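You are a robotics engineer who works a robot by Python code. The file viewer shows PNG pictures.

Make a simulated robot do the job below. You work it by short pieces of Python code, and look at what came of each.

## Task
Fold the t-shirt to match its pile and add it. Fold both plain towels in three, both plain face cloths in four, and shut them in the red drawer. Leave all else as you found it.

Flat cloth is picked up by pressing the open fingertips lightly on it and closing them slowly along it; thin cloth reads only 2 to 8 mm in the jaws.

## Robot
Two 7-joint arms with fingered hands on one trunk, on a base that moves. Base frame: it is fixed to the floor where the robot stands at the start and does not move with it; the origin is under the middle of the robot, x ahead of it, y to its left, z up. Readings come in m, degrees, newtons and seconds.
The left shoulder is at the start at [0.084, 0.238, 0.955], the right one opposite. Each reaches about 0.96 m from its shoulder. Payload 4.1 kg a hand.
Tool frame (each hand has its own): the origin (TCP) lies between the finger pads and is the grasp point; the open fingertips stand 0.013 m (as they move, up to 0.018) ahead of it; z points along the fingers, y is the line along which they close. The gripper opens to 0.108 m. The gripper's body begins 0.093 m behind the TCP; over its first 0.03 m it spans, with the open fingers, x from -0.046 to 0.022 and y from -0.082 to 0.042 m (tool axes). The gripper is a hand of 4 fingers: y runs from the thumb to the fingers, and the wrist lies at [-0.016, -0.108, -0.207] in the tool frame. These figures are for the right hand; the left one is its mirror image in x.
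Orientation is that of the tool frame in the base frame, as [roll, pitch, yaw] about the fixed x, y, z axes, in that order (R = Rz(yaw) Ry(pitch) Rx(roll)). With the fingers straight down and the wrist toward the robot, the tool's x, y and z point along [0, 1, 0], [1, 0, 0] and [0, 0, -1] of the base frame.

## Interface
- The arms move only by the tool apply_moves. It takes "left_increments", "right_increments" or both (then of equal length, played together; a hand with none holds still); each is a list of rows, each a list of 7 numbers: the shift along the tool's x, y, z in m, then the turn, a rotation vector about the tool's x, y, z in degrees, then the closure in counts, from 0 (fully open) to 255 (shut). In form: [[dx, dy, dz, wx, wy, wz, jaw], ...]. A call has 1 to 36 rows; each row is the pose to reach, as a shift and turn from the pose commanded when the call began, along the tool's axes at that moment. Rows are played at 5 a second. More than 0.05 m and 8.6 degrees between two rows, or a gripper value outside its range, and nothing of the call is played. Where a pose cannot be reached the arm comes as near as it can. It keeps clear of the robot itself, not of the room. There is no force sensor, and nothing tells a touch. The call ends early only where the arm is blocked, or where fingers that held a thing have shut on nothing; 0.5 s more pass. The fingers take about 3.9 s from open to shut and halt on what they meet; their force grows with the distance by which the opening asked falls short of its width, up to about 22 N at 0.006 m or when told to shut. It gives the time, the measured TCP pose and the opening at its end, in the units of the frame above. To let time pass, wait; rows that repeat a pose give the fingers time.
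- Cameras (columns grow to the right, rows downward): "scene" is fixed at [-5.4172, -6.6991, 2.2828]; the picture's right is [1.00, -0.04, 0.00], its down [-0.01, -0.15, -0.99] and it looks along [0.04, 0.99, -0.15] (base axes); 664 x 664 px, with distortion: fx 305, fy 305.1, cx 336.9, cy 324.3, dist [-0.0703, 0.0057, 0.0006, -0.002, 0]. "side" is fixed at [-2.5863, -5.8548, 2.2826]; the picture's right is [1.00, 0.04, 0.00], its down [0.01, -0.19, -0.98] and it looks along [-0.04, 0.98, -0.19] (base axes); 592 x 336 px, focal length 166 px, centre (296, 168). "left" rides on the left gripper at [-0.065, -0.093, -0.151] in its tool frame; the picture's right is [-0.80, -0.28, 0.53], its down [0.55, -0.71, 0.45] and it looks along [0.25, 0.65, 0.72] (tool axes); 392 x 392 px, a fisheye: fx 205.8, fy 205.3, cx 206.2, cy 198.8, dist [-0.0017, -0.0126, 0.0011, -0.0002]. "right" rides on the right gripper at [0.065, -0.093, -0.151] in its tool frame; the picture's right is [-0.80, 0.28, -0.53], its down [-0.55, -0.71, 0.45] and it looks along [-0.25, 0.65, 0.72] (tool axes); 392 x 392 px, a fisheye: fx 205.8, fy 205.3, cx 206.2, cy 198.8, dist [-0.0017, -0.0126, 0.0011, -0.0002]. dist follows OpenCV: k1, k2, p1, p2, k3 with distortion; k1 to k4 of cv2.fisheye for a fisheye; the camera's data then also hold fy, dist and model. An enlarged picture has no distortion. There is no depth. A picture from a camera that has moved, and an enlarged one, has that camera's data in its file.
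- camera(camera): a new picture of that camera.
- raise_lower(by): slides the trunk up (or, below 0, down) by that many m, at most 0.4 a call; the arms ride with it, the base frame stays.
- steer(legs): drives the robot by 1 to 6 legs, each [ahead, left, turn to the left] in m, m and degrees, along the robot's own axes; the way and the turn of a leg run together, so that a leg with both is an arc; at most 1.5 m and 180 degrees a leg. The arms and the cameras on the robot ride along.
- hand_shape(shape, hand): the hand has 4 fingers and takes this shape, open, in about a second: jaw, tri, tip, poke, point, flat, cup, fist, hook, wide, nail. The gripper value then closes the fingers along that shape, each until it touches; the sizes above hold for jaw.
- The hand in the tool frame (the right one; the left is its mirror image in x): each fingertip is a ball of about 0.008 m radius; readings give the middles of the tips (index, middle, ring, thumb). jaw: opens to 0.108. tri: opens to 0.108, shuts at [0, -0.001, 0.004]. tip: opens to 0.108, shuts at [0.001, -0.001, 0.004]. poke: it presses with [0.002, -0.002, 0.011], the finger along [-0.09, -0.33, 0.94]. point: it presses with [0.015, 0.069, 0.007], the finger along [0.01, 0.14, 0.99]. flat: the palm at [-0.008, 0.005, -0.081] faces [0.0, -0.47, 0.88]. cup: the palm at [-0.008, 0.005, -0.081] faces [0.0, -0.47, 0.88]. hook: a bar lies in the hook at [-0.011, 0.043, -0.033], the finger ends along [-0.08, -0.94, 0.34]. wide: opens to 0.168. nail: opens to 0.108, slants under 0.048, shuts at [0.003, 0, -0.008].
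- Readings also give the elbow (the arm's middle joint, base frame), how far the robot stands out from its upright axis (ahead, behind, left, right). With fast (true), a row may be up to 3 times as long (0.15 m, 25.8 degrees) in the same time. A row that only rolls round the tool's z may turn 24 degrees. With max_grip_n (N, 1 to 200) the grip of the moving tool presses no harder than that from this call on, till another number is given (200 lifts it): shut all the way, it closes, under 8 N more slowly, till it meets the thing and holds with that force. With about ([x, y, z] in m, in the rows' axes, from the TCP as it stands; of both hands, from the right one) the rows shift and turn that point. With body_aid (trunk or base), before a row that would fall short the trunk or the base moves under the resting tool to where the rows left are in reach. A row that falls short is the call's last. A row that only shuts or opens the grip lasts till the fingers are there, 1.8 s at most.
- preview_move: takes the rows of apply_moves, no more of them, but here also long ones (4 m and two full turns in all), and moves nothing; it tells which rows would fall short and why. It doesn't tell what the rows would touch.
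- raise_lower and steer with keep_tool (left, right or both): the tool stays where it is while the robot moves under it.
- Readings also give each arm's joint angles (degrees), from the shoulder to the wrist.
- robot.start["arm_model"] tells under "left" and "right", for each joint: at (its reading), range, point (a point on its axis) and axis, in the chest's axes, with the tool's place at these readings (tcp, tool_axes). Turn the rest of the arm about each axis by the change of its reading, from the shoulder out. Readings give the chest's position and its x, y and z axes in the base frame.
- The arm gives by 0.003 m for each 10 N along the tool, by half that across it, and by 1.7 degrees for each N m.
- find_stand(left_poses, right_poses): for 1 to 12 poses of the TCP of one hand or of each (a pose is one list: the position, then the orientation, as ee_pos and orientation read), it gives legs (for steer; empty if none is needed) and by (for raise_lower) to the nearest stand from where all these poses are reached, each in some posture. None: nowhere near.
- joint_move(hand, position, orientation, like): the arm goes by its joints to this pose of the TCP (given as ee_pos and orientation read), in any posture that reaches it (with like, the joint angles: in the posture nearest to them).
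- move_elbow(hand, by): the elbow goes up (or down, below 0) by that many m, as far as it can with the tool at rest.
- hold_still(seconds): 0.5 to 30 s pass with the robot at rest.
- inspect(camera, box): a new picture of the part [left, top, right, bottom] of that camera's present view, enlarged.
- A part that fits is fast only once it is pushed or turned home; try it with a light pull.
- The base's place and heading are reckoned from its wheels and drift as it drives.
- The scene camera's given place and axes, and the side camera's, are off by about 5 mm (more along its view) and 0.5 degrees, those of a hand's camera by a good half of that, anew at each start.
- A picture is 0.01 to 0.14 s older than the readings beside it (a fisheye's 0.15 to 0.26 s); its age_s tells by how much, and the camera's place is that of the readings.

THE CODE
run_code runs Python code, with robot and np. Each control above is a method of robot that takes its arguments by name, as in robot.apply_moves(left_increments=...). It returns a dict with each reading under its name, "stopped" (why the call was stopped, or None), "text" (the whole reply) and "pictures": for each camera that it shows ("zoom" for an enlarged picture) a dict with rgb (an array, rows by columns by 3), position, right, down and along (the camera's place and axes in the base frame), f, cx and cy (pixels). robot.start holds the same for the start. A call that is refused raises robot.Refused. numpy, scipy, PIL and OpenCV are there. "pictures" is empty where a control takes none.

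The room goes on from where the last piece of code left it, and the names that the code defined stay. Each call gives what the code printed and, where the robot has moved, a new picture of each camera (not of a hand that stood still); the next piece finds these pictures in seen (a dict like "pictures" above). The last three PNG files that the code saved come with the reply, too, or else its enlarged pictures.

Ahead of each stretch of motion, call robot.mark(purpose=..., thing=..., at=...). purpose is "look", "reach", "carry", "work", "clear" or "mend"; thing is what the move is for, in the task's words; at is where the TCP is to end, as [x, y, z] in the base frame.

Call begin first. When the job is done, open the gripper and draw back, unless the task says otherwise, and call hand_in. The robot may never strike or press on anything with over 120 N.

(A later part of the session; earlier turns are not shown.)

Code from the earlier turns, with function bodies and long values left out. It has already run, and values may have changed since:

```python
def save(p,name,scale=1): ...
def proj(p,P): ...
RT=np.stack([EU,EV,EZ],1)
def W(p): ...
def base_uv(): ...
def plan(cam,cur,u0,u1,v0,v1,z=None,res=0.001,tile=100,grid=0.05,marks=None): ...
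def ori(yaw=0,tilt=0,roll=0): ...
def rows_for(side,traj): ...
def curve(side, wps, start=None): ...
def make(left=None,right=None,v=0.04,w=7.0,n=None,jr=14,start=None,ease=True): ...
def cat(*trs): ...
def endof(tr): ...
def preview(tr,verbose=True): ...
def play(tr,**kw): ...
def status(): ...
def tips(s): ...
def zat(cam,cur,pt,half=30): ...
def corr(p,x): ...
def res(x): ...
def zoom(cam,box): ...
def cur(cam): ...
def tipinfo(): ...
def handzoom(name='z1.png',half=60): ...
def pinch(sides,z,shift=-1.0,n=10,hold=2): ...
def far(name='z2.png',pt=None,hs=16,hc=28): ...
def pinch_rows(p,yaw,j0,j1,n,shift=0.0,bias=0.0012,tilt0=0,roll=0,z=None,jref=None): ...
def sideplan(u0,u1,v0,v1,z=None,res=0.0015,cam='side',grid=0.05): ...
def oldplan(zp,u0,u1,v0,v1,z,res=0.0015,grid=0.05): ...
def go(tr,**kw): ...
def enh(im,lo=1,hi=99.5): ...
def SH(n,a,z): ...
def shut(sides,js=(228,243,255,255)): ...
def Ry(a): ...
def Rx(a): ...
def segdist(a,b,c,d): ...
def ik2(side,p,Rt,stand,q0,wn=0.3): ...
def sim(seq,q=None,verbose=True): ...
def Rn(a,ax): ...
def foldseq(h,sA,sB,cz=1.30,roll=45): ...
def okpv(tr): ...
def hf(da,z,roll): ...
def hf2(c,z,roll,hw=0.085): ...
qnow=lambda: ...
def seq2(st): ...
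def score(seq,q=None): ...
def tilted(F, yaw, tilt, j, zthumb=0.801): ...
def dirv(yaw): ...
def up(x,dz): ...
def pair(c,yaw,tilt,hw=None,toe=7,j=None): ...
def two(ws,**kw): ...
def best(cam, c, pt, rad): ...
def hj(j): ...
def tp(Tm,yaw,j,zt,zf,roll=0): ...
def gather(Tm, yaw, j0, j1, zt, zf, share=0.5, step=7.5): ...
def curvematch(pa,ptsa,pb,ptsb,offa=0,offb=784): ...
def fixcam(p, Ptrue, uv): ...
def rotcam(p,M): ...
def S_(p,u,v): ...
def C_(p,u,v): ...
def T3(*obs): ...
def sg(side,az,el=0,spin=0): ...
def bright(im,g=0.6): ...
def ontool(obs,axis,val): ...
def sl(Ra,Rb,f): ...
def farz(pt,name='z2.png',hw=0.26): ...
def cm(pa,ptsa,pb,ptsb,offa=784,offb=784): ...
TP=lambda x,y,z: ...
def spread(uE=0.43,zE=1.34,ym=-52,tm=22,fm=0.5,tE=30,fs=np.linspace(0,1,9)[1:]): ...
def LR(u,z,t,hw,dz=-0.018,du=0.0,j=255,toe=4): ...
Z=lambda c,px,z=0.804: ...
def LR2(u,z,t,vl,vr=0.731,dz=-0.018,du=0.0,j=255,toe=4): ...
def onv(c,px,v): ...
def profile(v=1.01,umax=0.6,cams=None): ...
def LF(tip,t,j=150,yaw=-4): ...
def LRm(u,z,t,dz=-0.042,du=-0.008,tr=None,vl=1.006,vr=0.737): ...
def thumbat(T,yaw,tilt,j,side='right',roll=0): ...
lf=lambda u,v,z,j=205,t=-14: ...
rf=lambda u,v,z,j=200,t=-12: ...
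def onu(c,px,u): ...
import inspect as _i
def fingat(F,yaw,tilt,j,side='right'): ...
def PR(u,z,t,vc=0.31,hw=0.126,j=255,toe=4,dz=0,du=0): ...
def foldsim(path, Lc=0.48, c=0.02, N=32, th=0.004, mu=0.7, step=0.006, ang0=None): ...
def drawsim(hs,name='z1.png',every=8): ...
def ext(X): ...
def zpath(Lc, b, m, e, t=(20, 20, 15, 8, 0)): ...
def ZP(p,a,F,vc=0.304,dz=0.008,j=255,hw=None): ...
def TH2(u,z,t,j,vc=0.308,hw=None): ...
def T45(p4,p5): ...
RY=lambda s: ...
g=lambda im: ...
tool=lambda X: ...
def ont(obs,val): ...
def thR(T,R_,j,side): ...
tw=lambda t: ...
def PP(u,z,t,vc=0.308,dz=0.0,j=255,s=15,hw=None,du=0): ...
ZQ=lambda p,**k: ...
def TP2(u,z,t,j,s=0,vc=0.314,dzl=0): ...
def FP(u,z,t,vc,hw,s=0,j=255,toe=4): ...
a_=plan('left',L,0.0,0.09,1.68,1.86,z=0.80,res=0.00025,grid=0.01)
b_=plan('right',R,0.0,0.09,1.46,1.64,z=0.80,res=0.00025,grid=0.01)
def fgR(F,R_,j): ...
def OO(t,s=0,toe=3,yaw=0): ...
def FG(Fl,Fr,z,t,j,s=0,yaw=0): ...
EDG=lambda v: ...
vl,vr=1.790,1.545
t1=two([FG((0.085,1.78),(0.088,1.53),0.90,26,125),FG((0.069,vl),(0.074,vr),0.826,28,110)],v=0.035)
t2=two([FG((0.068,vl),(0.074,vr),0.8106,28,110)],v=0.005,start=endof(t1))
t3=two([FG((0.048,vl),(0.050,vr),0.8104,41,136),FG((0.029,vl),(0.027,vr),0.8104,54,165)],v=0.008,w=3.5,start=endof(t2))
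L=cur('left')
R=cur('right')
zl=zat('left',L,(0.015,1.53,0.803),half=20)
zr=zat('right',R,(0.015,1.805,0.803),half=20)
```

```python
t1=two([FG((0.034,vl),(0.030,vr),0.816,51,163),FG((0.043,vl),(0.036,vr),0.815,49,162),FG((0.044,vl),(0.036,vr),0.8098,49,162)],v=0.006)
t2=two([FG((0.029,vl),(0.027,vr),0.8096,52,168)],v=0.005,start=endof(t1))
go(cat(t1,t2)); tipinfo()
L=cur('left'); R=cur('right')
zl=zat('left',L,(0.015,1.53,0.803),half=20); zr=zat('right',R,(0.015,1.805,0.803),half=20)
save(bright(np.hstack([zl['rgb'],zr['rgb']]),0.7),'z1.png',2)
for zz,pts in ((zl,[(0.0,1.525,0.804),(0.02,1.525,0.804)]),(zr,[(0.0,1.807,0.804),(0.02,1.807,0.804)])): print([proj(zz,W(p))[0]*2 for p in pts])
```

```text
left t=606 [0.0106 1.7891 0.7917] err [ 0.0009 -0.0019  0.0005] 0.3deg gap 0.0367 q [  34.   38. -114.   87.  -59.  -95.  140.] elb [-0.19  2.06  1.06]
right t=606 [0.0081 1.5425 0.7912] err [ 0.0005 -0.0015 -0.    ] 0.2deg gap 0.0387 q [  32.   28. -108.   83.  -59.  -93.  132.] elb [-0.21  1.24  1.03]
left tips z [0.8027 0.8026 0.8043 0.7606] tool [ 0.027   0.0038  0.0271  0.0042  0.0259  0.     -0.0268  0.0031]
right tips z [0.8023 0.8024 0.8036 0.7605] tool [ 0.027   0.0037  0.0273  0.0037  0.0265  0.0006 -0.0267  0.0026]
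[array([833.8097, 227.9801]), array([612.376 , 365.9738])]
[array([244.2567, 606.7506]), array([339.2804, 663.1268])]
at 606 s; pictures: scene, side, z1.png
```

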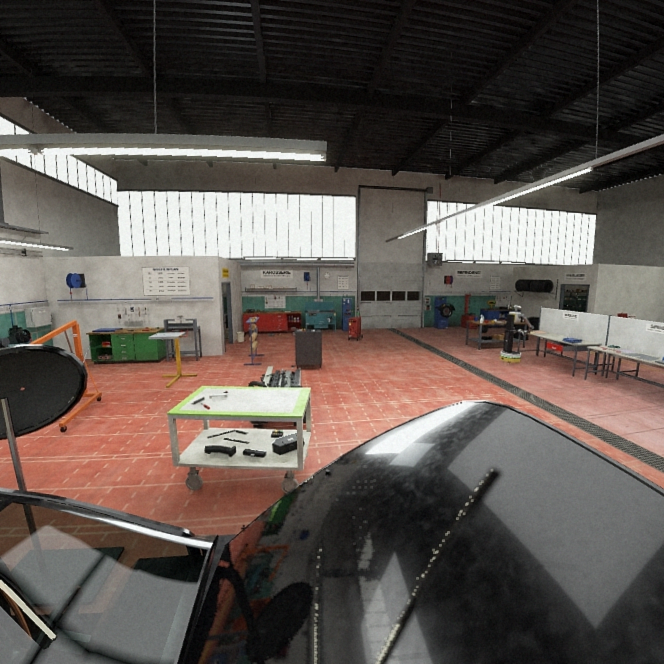

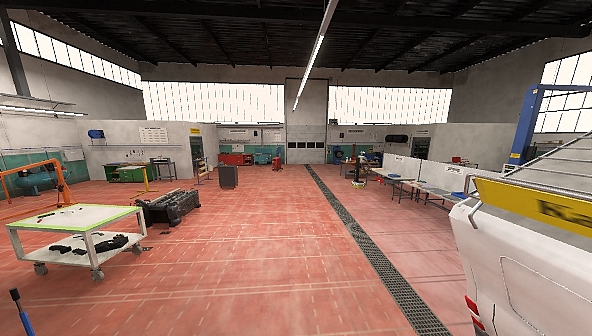

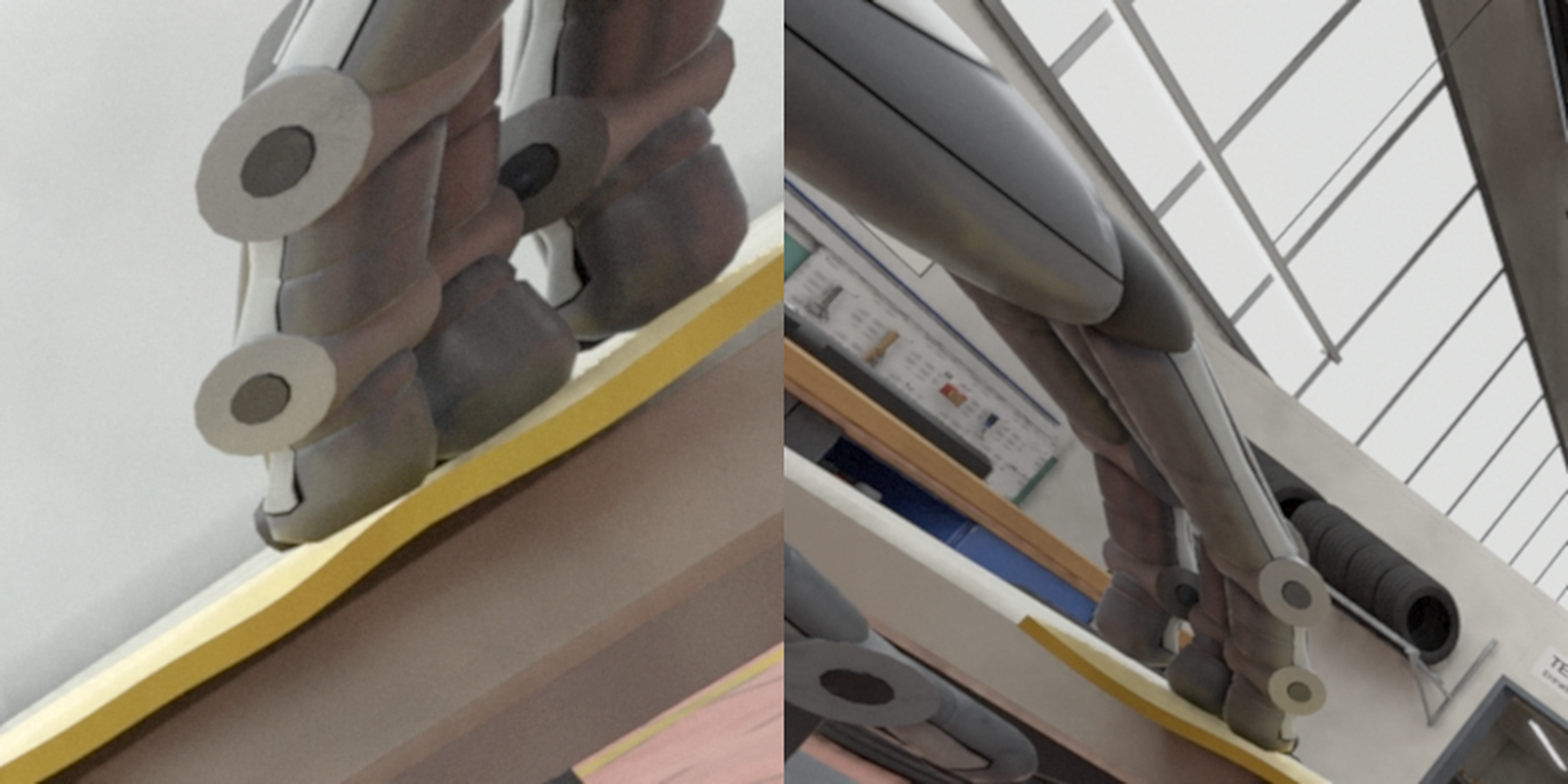

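```python
def closeat(vl,vr,s=0,t=55,dz=0.0):
    El,Er=EDG(vl),EDG(vr)
    ws=[FG((El+0.004,vl),(Er+0.004,vr),0.812+dz,t,208,s),FG((El+0.002,vl),(Er+0.002,vr),0.8145+dz,t,235,s),FG((El,vl),(Er,vr),0.816+dz,t,255,s)]
    tr=two(ws,v=0.004,jr=11,ease=False); return {s_:x+[x[-1]]*3 for s_,x in tr.items()}
go(closeat(vl,vr),max_grip_n=8); tipinfo(); handzoom(half=60)
src=_i.getsource(foldsim).replace("a=np.zeros(N); hist","a=np.zeros(N) if ang0 is None else np.full(N,ang0); hist")
exec(src)
hs=[]
half=lambda Lf,e,h:[(0,0.003,80),(0.0,0.011,55),(0.008,0.045,50),(0.05,h*0.8,38),(Lf*0.47,h,22),(Lf*0.68,h*0.78,8),(Lf*0.82,0.055,-2),(e,0.028,-6)]
for N in (10,20):
  for h in (0.10,0.12):
    H=foldsim(half(0.27,0.245,h),Lc=0.27,N=N,ang0=np.pi/2,mu=0.5); print(N,h,ext(H[-1])); 
    if N==20: hs.append(H)
drawsim(hs,'z2.png',every=5)
```

```text
left t=609 [0.0153 1.7888 0.8116] err [ 0.0004 -0.0016 -0.0001] 0.1deg gap 0.0 q [  35.   39. -114.   88.  -60.  -97.  140.] elb [-0.19  2.06  1.07]
right t=609 [0.0139 1.5433 0.8112] err [ 0.001  -0.0013 -0.0005] 0.2deg gap 0.0 q [  34.   28. -109.   84.  -60.  -95.  131.] elb [-0.2   1.24  1.03]
left tips z [0.804  0.8044 0.8052 0.7931] tool [ 0.0037  0.0046  0.0042  0.0045  0.0019 -0.0001 -0.0099  0.0042]
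right tips z [0.8029 0.804  0.8043 0.793 ] tool [ 0.0025  0.0041  0.0045  0.005   0.0009 -0.0005 -0.0099  0.0036]
10 0.1 ('hand 0.245', [(np.float64(0.131), np.float64(0.002))], 'end 0.265')
10 0.12 ('hand 0.245', [(np.float64(0.13), np.float64(0.002))], 'end 0.265')
20 0.1 ('hand 0.245', [(np.float64(0.131), np.float64(0.003))], 'end 0.266')
20 0.12 ('hand 0.245', [(np.float64(0.131), np.float64(0.004))], 'end 0.265')
at 609 s; pictures: scene, right, left, side, z1.png, z2.png
```

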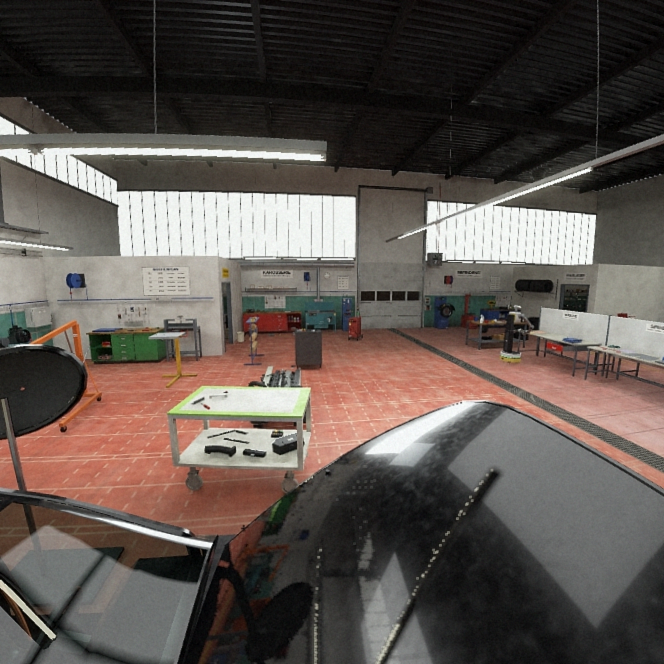

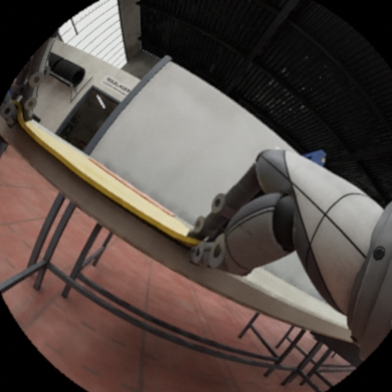

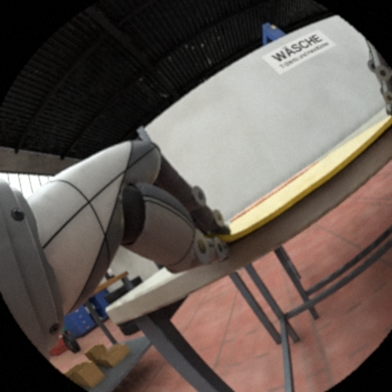

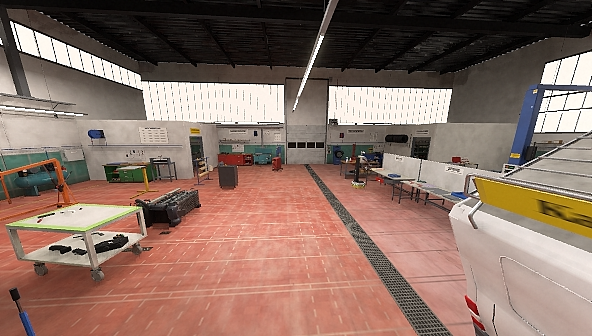

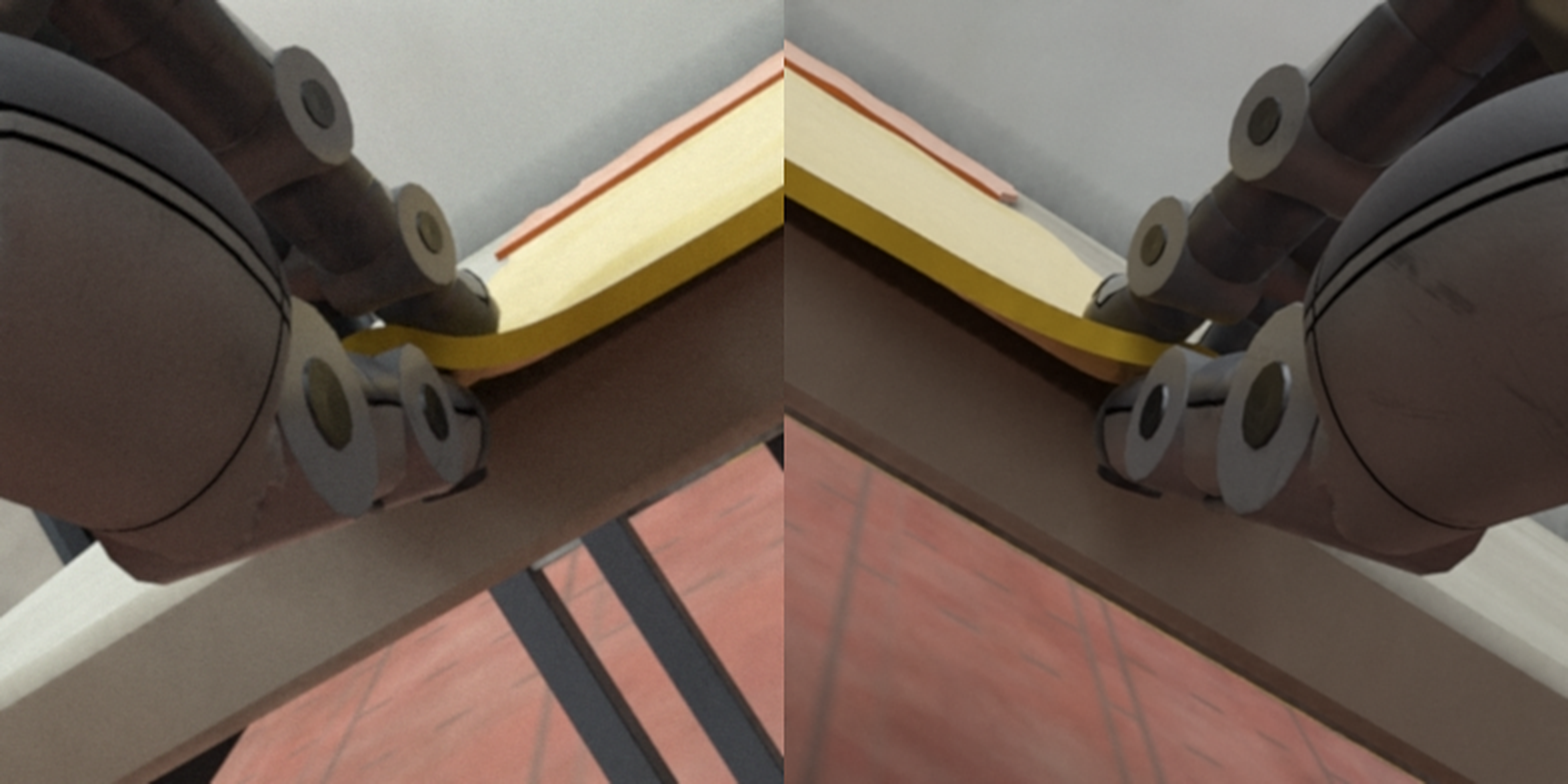

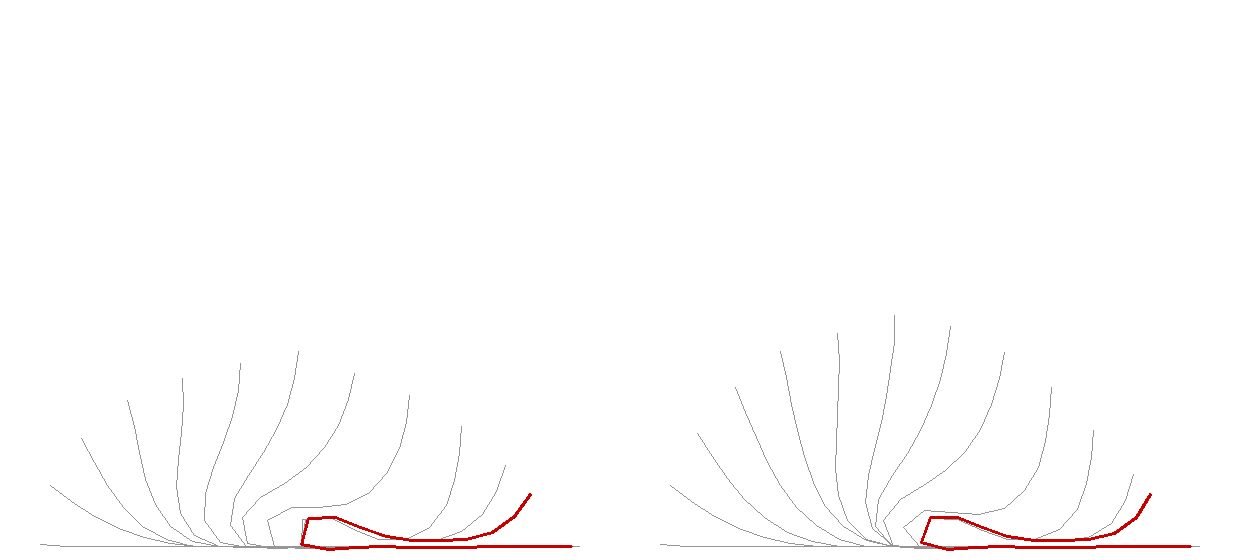

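```python
robot.mark(purpose='work',thing='yellow face cloth',at=[float(x) for x in W((0.26,1.667,0.83))])
def HP(u,z,t,vl,vr,s=0,j=255,du=0):
    Rl,Rr=OO(t,s); return ((np.array([u+du/2,vl,z]),Rl,j),(np.array([u-du/2,vr,z]),Rr,j))
u0=0.015
tr=two([HP(u0+x,0.80+z,t,vl,vr) for x,z,t in [(0.008,0.045,49),(0.05,0.088,37),(0.127,0.11,21),(0.184,0.088,9),(0.218,0.058,2)]],v=0.02,w=5)
go(tr)
L=cur('left'); R=cur('right')
a_=plan('left',L,0.08,0.38,1.48,1.86,z=0.804); b_=plan('right',R,0.08,0.38,1.48,1.86,z=0.804)
save(np.hstack([a_,b_]),'z1.png',2)
```

```text
left t=613 [0.2334 1.788  0.858 ] err [ 0.0004 -0.002  -0.    ] 0.1deg gap 0.0 q [  69.   45. -108.   90.   21.  -43.  105.] elb [-0.06  2.04  1.25]
right t=613 [0.234  1.5438 0.8577] err [ 0.001  -0.0012 -0.0003] 0.3deg gap 0.0 q [ 63.  33. -93.  86.  23. -54.  93.] elb [-0.06  1.26  1.19]
at 613 s; pictures: scene, right, left, side, z1.png
```

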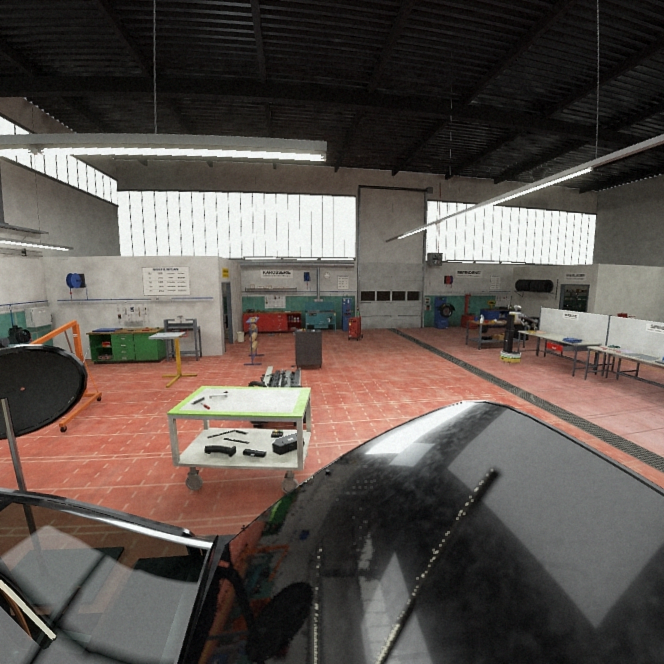

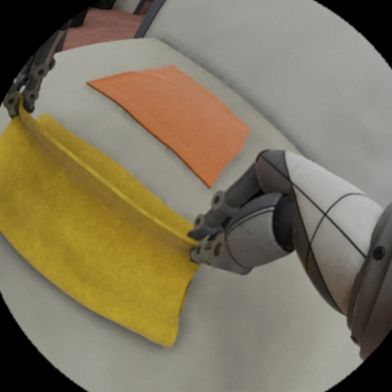

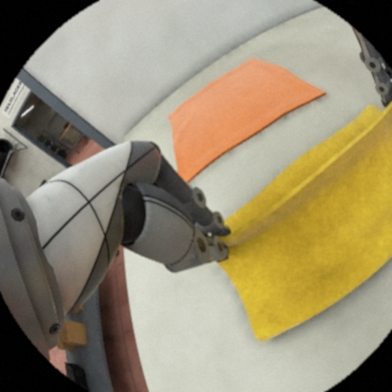

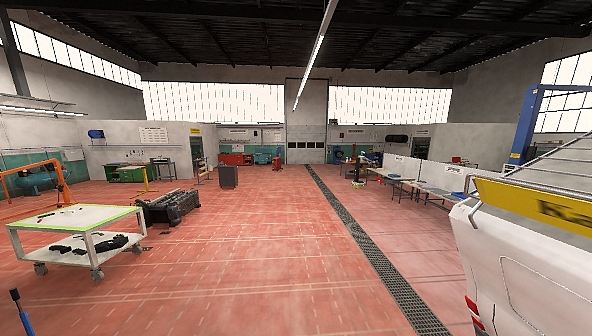

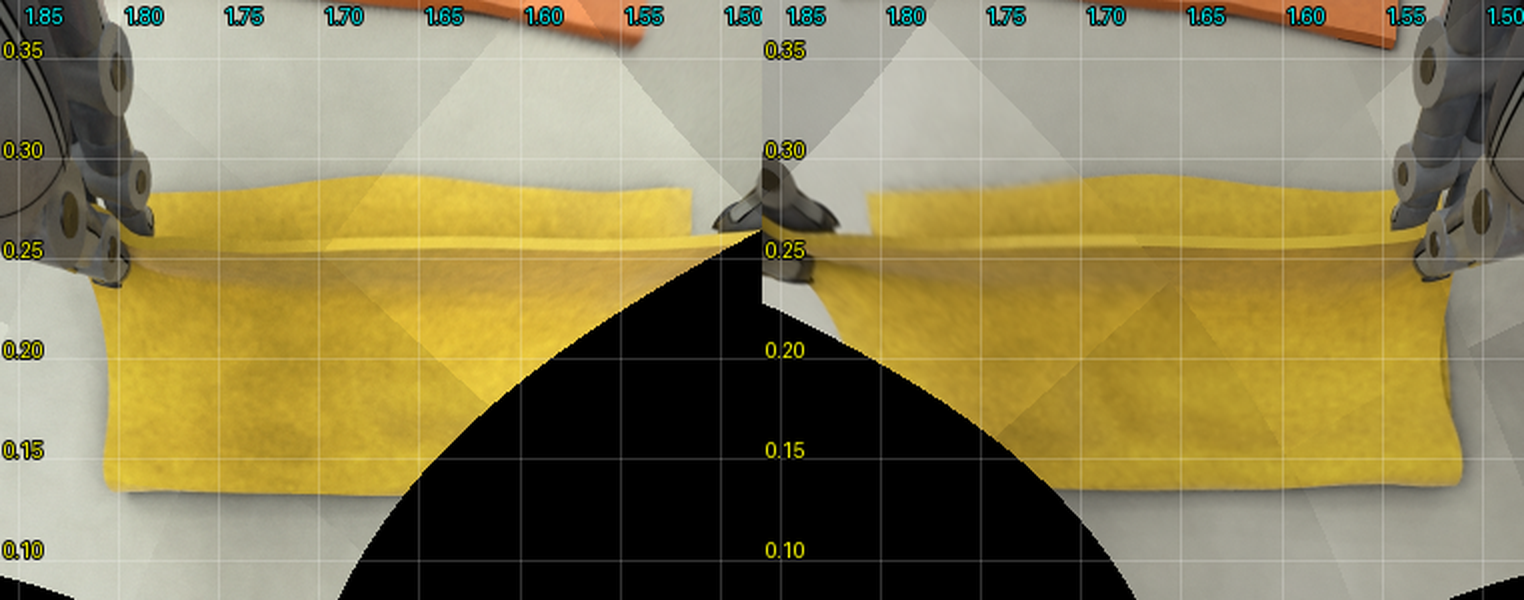

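```python
def TH(u,z,t,j,vl,vr,s=0,du=0):
    Rl,Rr=OO(t,s); return (thR((u+du/2,vl,z),Rl,j,'left'),thR((u-du/2,vr,z),Rr,j,'right'))
def release(uT,ztop,vl,vr,s=0,du=0):
    # uT: last TCP place; ztop: top of the finished packet
    t1=two([HP(uT-0.008,ztop+0.032,-1,vl,vr,s,du=du),HP(uT,ztop+0.022,-2,vl,vr,s,du=du)],v=0.010)
    t2=two([TH(uT-0.016,ztop+0.016,3,225,vl,vr,s,du),TH(uT-0.023,ztop+0.011,10,208,vl,vr,s,du),TH(uT-0.023,ztop+0.0075,14,200,vl,vr,s,du),TH(uT-0.022,ztop+0.0075,15,160,vl,vr,s,du)],v=0.005,jr=11,w=4,start=endof(t1),ease=False)
    return cat(t1,t2)
vl,vr=1.788,1.541
go(release(0.256,0.808,vl,vr)); tipinfo(); handzoom(half=70)
```

```text
left t=617 [0.2605 1.7821 0.8261] err [ 0.0003 -0.0019  0.0004] 0.4deg gap 0.0432 q [  59.   41. -102.   80.   -3.  -44.  116.] elb [-0.07  2.03  1.19]
right t=617 [0.2609 1.5443 0.8257] err [ 0.0007 -0.0006  0.    ] 0.3deg gap 0.0419 q [ 55.  29. -92.  75.   1. -50. 103.] elb [-0.08  1.27  1.14]
left tips z [0.821  0.8205 0.8261 0.8077] tool [ 0.0256  0.0038  0.0281  0.0049  0.0286 -0.0009 -0.0319  0.0024]
right tips z [0.8204 0.8207 0.8251 0.8084] tool [ 0.0277  0.0045  0.028   0.0042  0.0274 -0.0005 -0.031   0.0015]
at 617 s; pictures: scene, right, left, side, z1.png
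```

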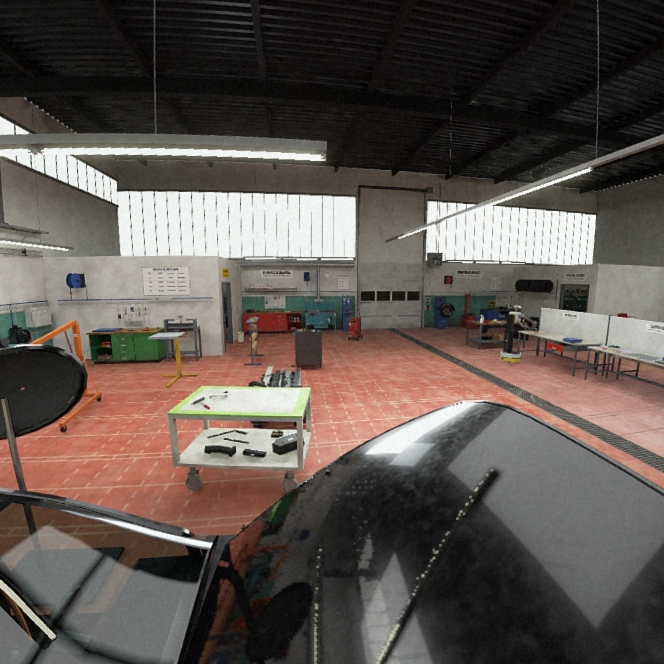

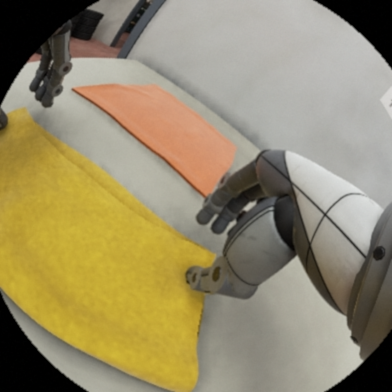

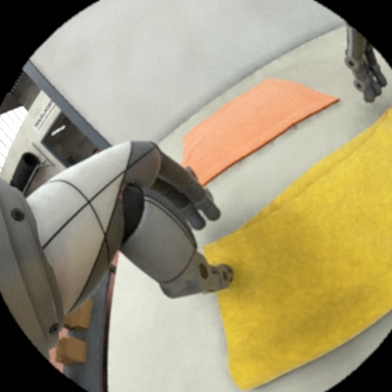

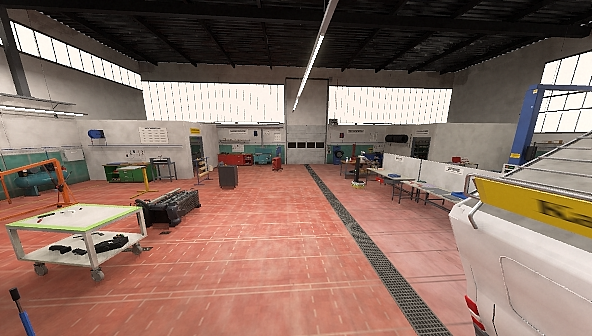

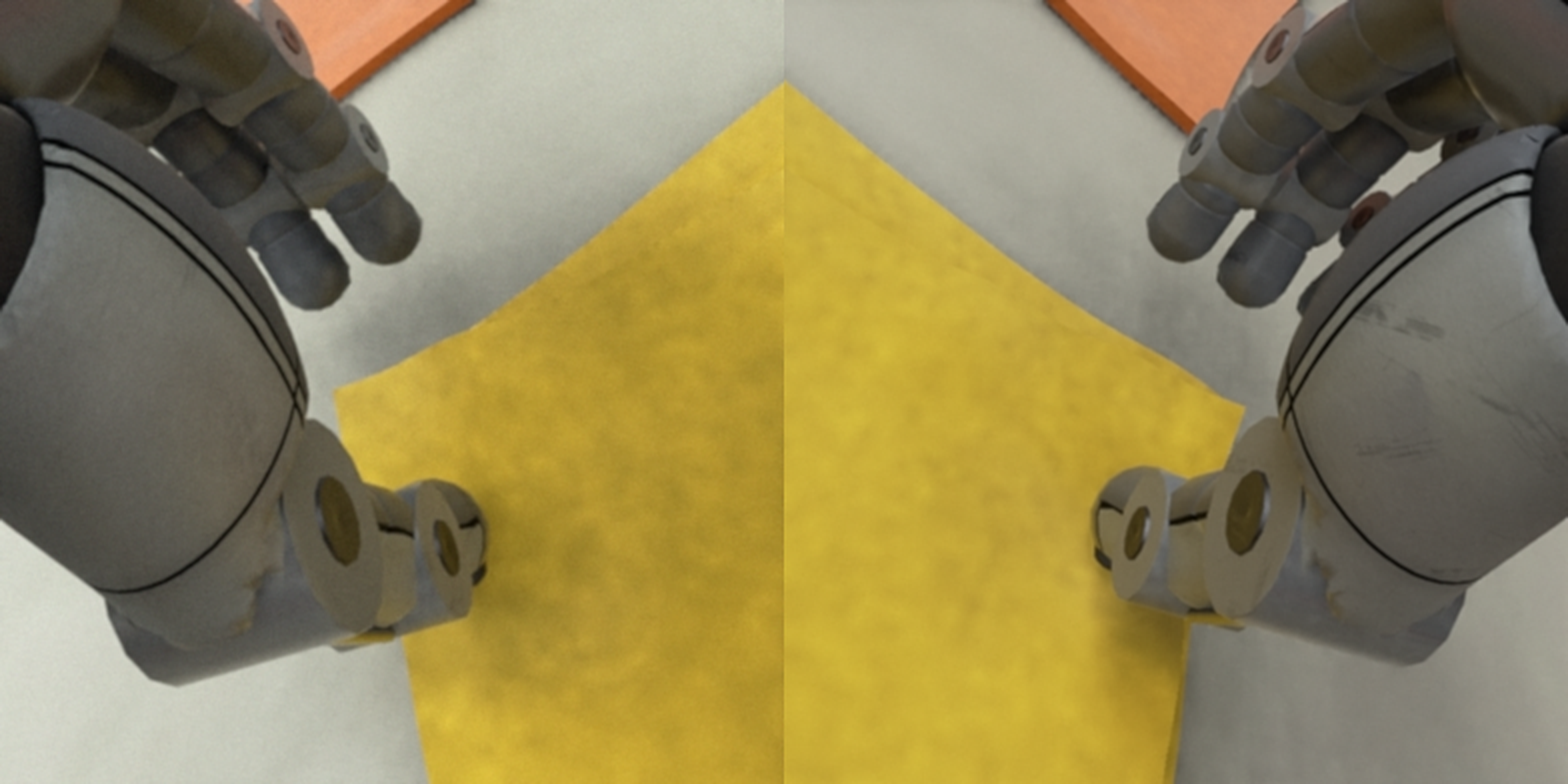

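```python
def span(C,yaw,z,j=30,side='right'):
    # thumb and fingertips level, their undersides at z, centred on C
    R_=ori(yaw,np.degrees(np.arcsin(0.0012/(2*hj(j))))); return (np.array([C[0],C[1],z+0.008])-R_@[0,0,0.0033],R_,j)
robot.mark(purpose='reach',thing='yellow face cloth',at=[float(x) for x in W((0.21,1.663,0.818))])
Lw=[((0.25,1.80,0.87),ori(-5,15),155),((0.19,1.87,0.93),ori(-12,20),150),((0.15,1.90,0.95),ori(-20,25),150)]
Rw=[((0.255,1.55,0.86),ori(12,12),140),((0.23,1.62,0.865),ori(50,6),80),span((0.212,1.663),78,0.83)]
t1=make(left=Lw,right=Rw,v=0.03,w=7)
go(t1)
L=cur('left'); R=cur('right')
a_=plan('left',L,0.08,0.38,1.48,1.86,z=0.808); b_=plan('right',R,0.08,0.38,1.48,1.86,z=0.808)
save(np.hstack([a_,b_]),'z1.png',2)
```

```text
left t=621 [0.1497 1.8975 0.9502] err [-0.0003 -0.0025  0.0002] 0.3deg gap 0.0434 q [ 50.  74. -92. 107. -37. -30. 124.] elb [-0.2   2.19  1.27]
right t=621 [0.2119 1.6619 0.841 ] err [-0.0001 -0.0011 -0.0003] 0.3deg gap 0.0975 q [  83.   16. -135.   57.   27.   23.   70.] elb [-0.01  1.39  1.26]
at 621 s; pictures: scene, right, left, side, z1.png
```

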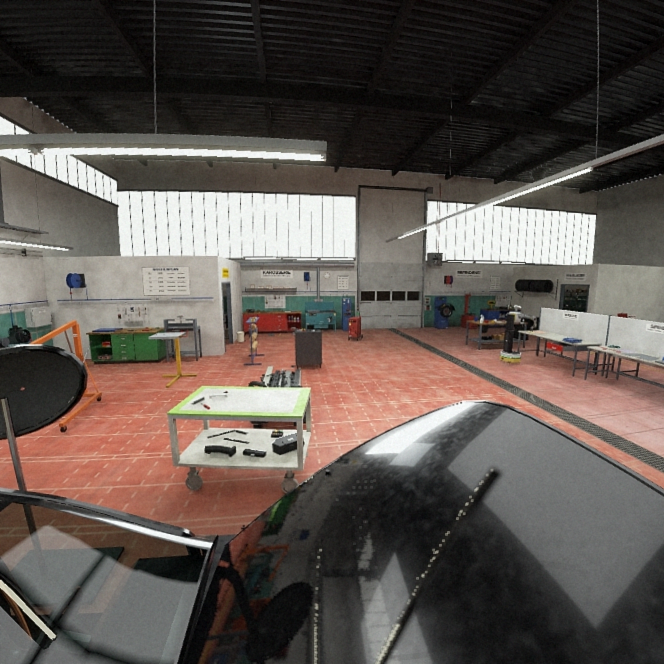

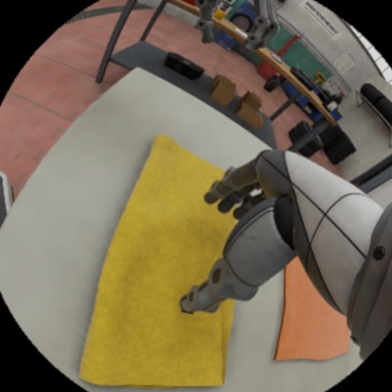

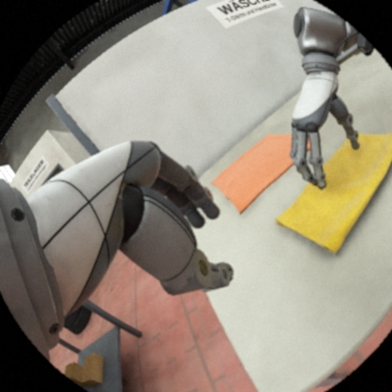

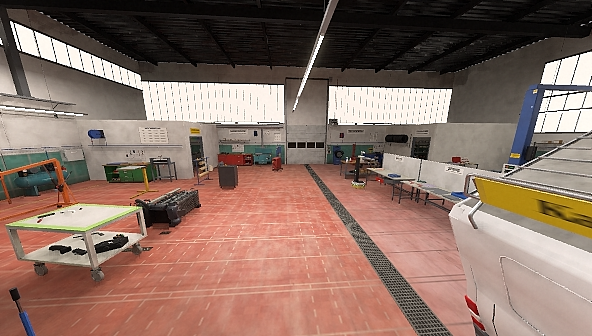

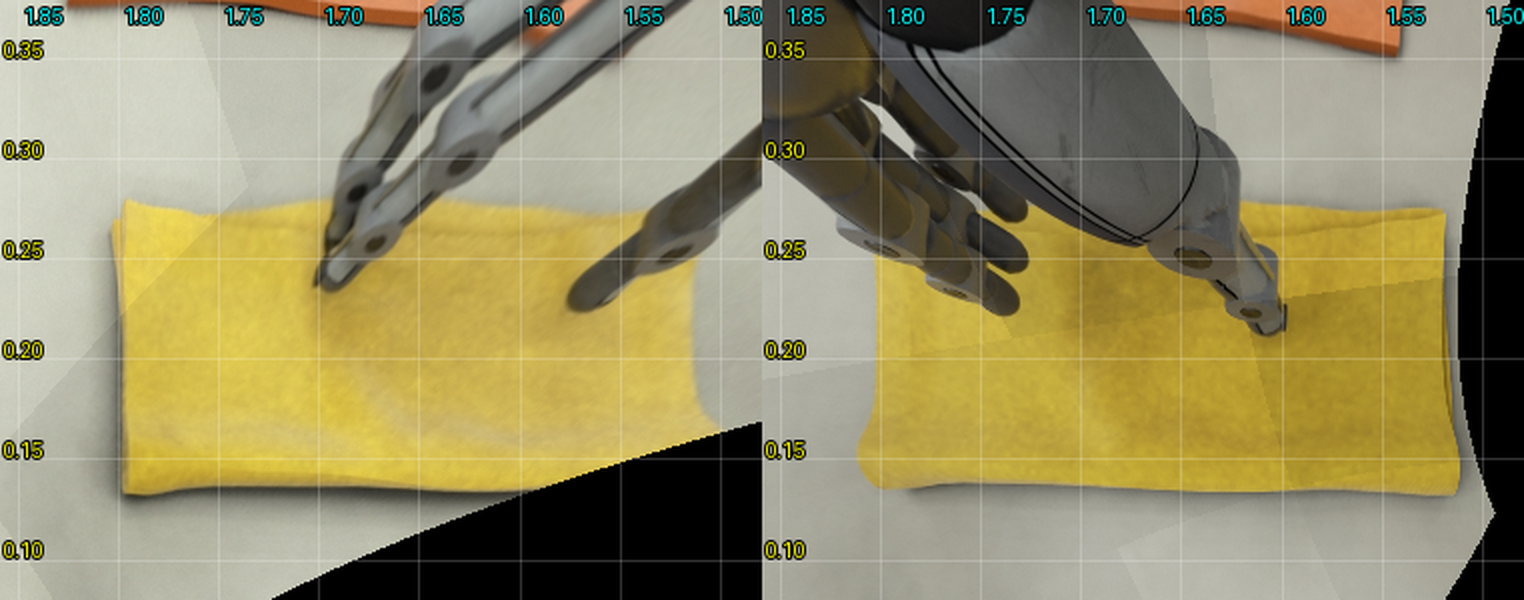

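```python
robot.mark(purpose='work',thing='yellow face cloth',at=[float(x) for x in W((0.143,1.445,0.817))])
zp_=0.8053
t0=make(right=[span((0.212,1.663),78,zp_)],left=[((0.145,1.895,0.95),None,150)],v=0.006)
Rw=[span((0.200,1.60),55,zp_),span((0.187,1.52),18,zp_),span((0.172,1.455),-10,zp_),span((0.146,1.445),-12,zp_)]
Lw=[((0.11,1.86,0.95),ori(-20,25),150),((0.07,1.80,0.945),ori(-18,26),150),((0.04,1.745,0.94),ori(-15,28),150),((0.03,1.72,0.935),ori(-14,28),150)]
t1=make(left=Lw,right=Rw,v=0.012,w=4.5,start=endof(t0))
go(cat(t0,t1)); tipinfo()
L=cur('left'); R=cur('right')
a_=plan('left',L,-0.04,0.32,1.33,1.58,z=0.808); b_=plan('right',R,-0.04,0.32,1.33,1.58,z=0.808)
save(np.hstack([a_,b_]),'z1.png',2)
```

```text
left t=628 [0.03   1.7174 0.9348] err [ 0.     -0.0026 -0.0002] 0.3deg gap 0.0434 q [  46.   51. -101.  126.  -31.  -77.  108.] elb [-0.15  2.1   1.16]
right t=628 [0.1467 1.4437 0.8177] err [ 0.0008 -0.0013  0.0011] 0.3deg gap 0.0881 q [  57.   44. -100.  100.   15.  -64.  113.] elb [-0.1   1.18  1.19]
left tips z [0.9368 0.9378 0.9406 0.9097] tool [ 0.0287  0.0039  0.0299  0.0034  0.0297  0.0001 -0.0293  0.0038]
right tips z [0.8062 0.8065 0.8103 0.8064] tool [ 0.0512  0.0042  0.0514  0.0038  0.0465 -0.0001 -0.0502  0.0027]
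at 628 s; pictures: scene, right, left, side, z1.png
```

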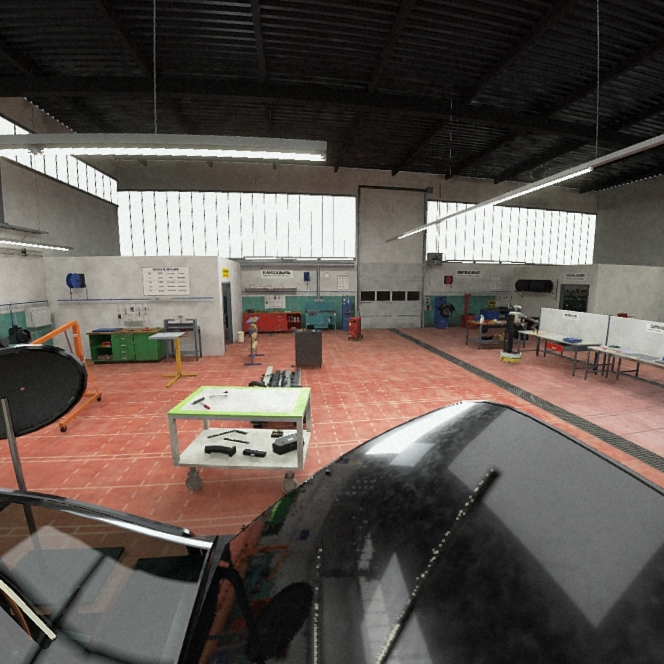

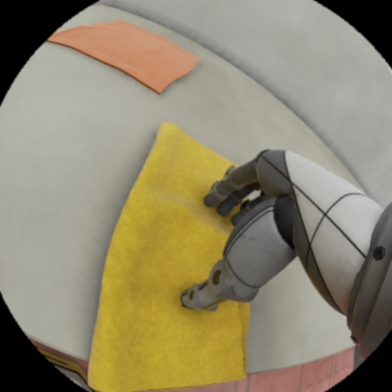

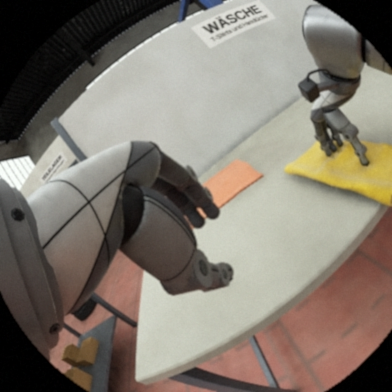

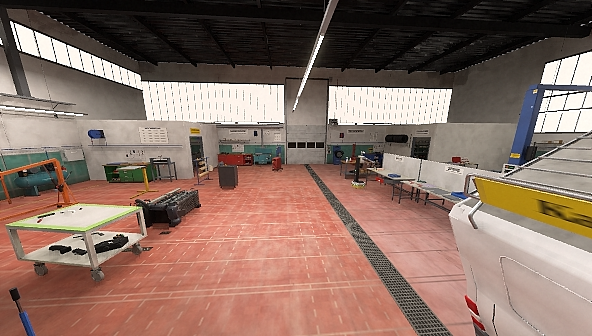

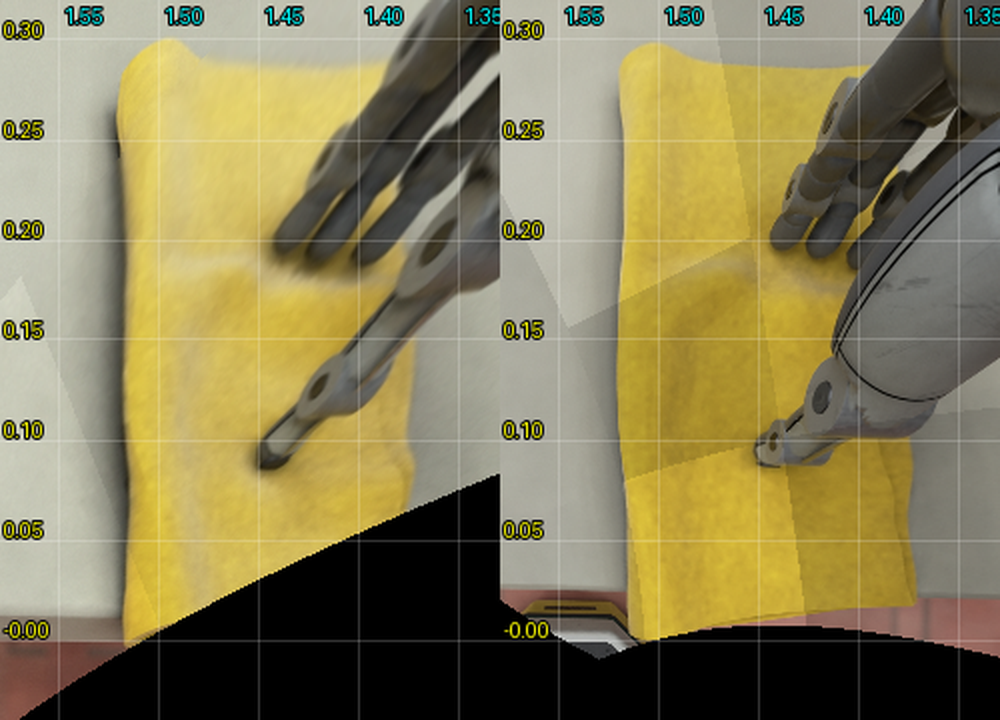

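```python
t0=make(right=[span((0.134,1.445),-12,zp_,j=6)],left=[((0.02,1.71,0.93),None,152)],v=0.004,jr=7)
robot.mark(purpose='reach',thing='yellow face cloth',at=[float(x) for x in W((0.012,1.445,0.812))])
vl,vr=1.495,1.394
S=20
pre=TH(-0.045,0.775,55,160,vl,vr,S)
Rl,Rr=OO(35,12)
Lw=[((0.0,1.68,0.92),ori(-12,32)@RY(-5),155),((-0.025,1.59,0.885),Rl,158),((-0.033,1.51,0.84),OO(50,18)[0],160),pre[0]]
Rw=[span((0.125,1.44),-10,0.835,j=30),((0.04,1.41,0.875),ori(-2,18)@RY(8),95),((-0.028,1.395,0.845),OO(45,17)[1],145),pre[1]]
t1=make(left=Lw,right=Rw,v=0.028,w=6,start=endof(t0))
tr=cat(t0,t1); print(okpv(tr))
sim([((*base_uv(),1.325),*pre),((*base_uv(),1.325),*HP(0.26,0.835,-2,vl,vr,S))],q=qnow())
go(tr)
L=cur('left'); R=cur('right')
zl=zat('left',L,(0.0,1.45,0.80),half=75); zr=zat('right',R,(0.0,1.44,0.80),half=75)
save(bright(np.hstack([zl['rgb'],zr['rgb']]),0.7),'z1.png',2)
```

```text
(True, 'every row is in reach\nleft ')
Traceback (most recent call last):
  File "code232", line 11, in <module>
    sim([((*base_uv(),1.325),*pre),((*base_uv(),1.325),*HP(0.26,0.835,-2,vl,vr,S))],q=qnow())
            ~~~~~~~^^
  File "code11", line 8, in base_uv
    x,y,h=ST['robot x, y, heading']; q=Tb([x,y,0]); return q[0],q[1],h-np.degrees(TH)
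                                                                       ~~~~~~~~~~^^^^
TypeError: loop of ufunc does not support argument 0 of type function which has no callable degrees method
at 628 s; pictures: scene, side
```

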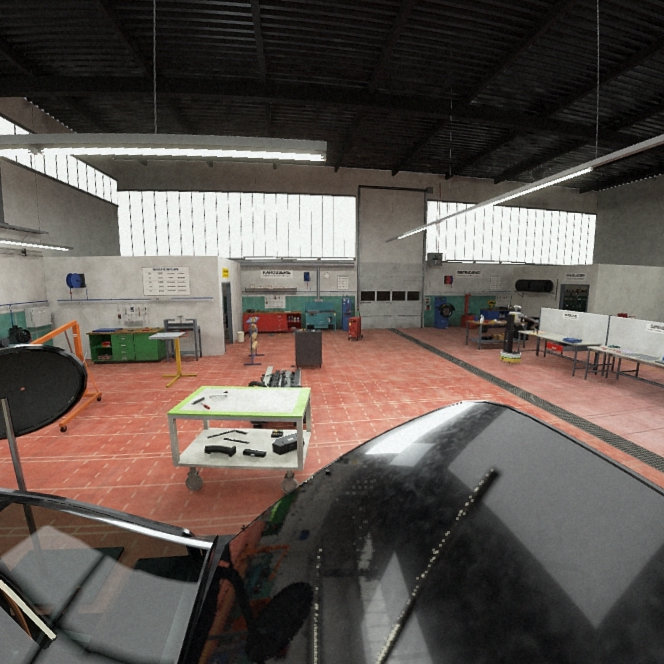

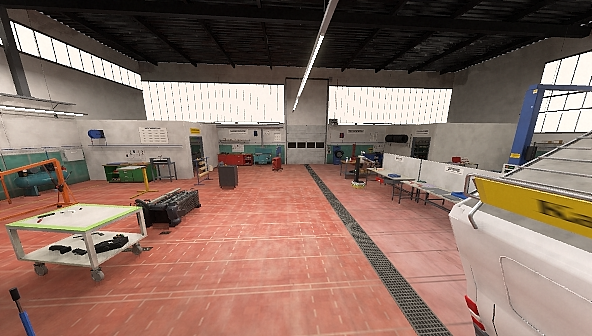

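```python
THB=TH; TH=float(np.arctan2(RT[1,0],RT[0,0]))
exec(_i.getsource(release).replace('TH(','THB('))
print(base_uv())
sim([((*base_uv(),1.325),*pre),((*base_uv(),1.325),*HP(0.26,0.835,-2,vl,vr,S))],q=qnow())
go(tr)
L=cur('left'); R=cur('right')
zl=zat('left',L,(0.0,1.45,0.80),half=75); zr=zat('right',R,(0.0,1.44,0.80),half=75)
save(bright(np.hstack([zl['rgb'],zr['rgb']]),0.7),'z1.png',2)
```

```text
(np.float64(-0.47494855548845655), np.float64(1.6216984891278121), np.float64(-0.5999999999999996))
 L e0.000 [ 24  10 -98  68 -77 -78 137] elb[-0.24  1.88  0.97] R e0.000 [  28   51 -107   83  -86  -82  165] elb[-0.25  1.11  1.09] d=0.15
 L e0.000 [ 56   8 -74  56  29 -41  82] elb[-0.07  1.82  1.11] R e0.000 [  66   47 -112   70   13   -5  121] elb[-0.07  1.18  1.24] d=0.15
left t=634 [-0.0315  1.4911  0.7988] err [ 0.0005 -0.0018 -0.0014] 0.3deg gap 0.0408 q [  32.    9. -108.   68.  -66.  -85.  140.] elb [-0.2   1.87  0.99]
right t=634 [-0.0314  1.3943  0.7997] err [ 0.0006 -0.0018 -0.0005] 0.2deg gap 0.0416 q [  25.   52. -101.   83.  -90.  -78.  165.] elb [-0.27  1.11  1.09]
at 634 s; pictures: scene, right, left, side, z1.png
```

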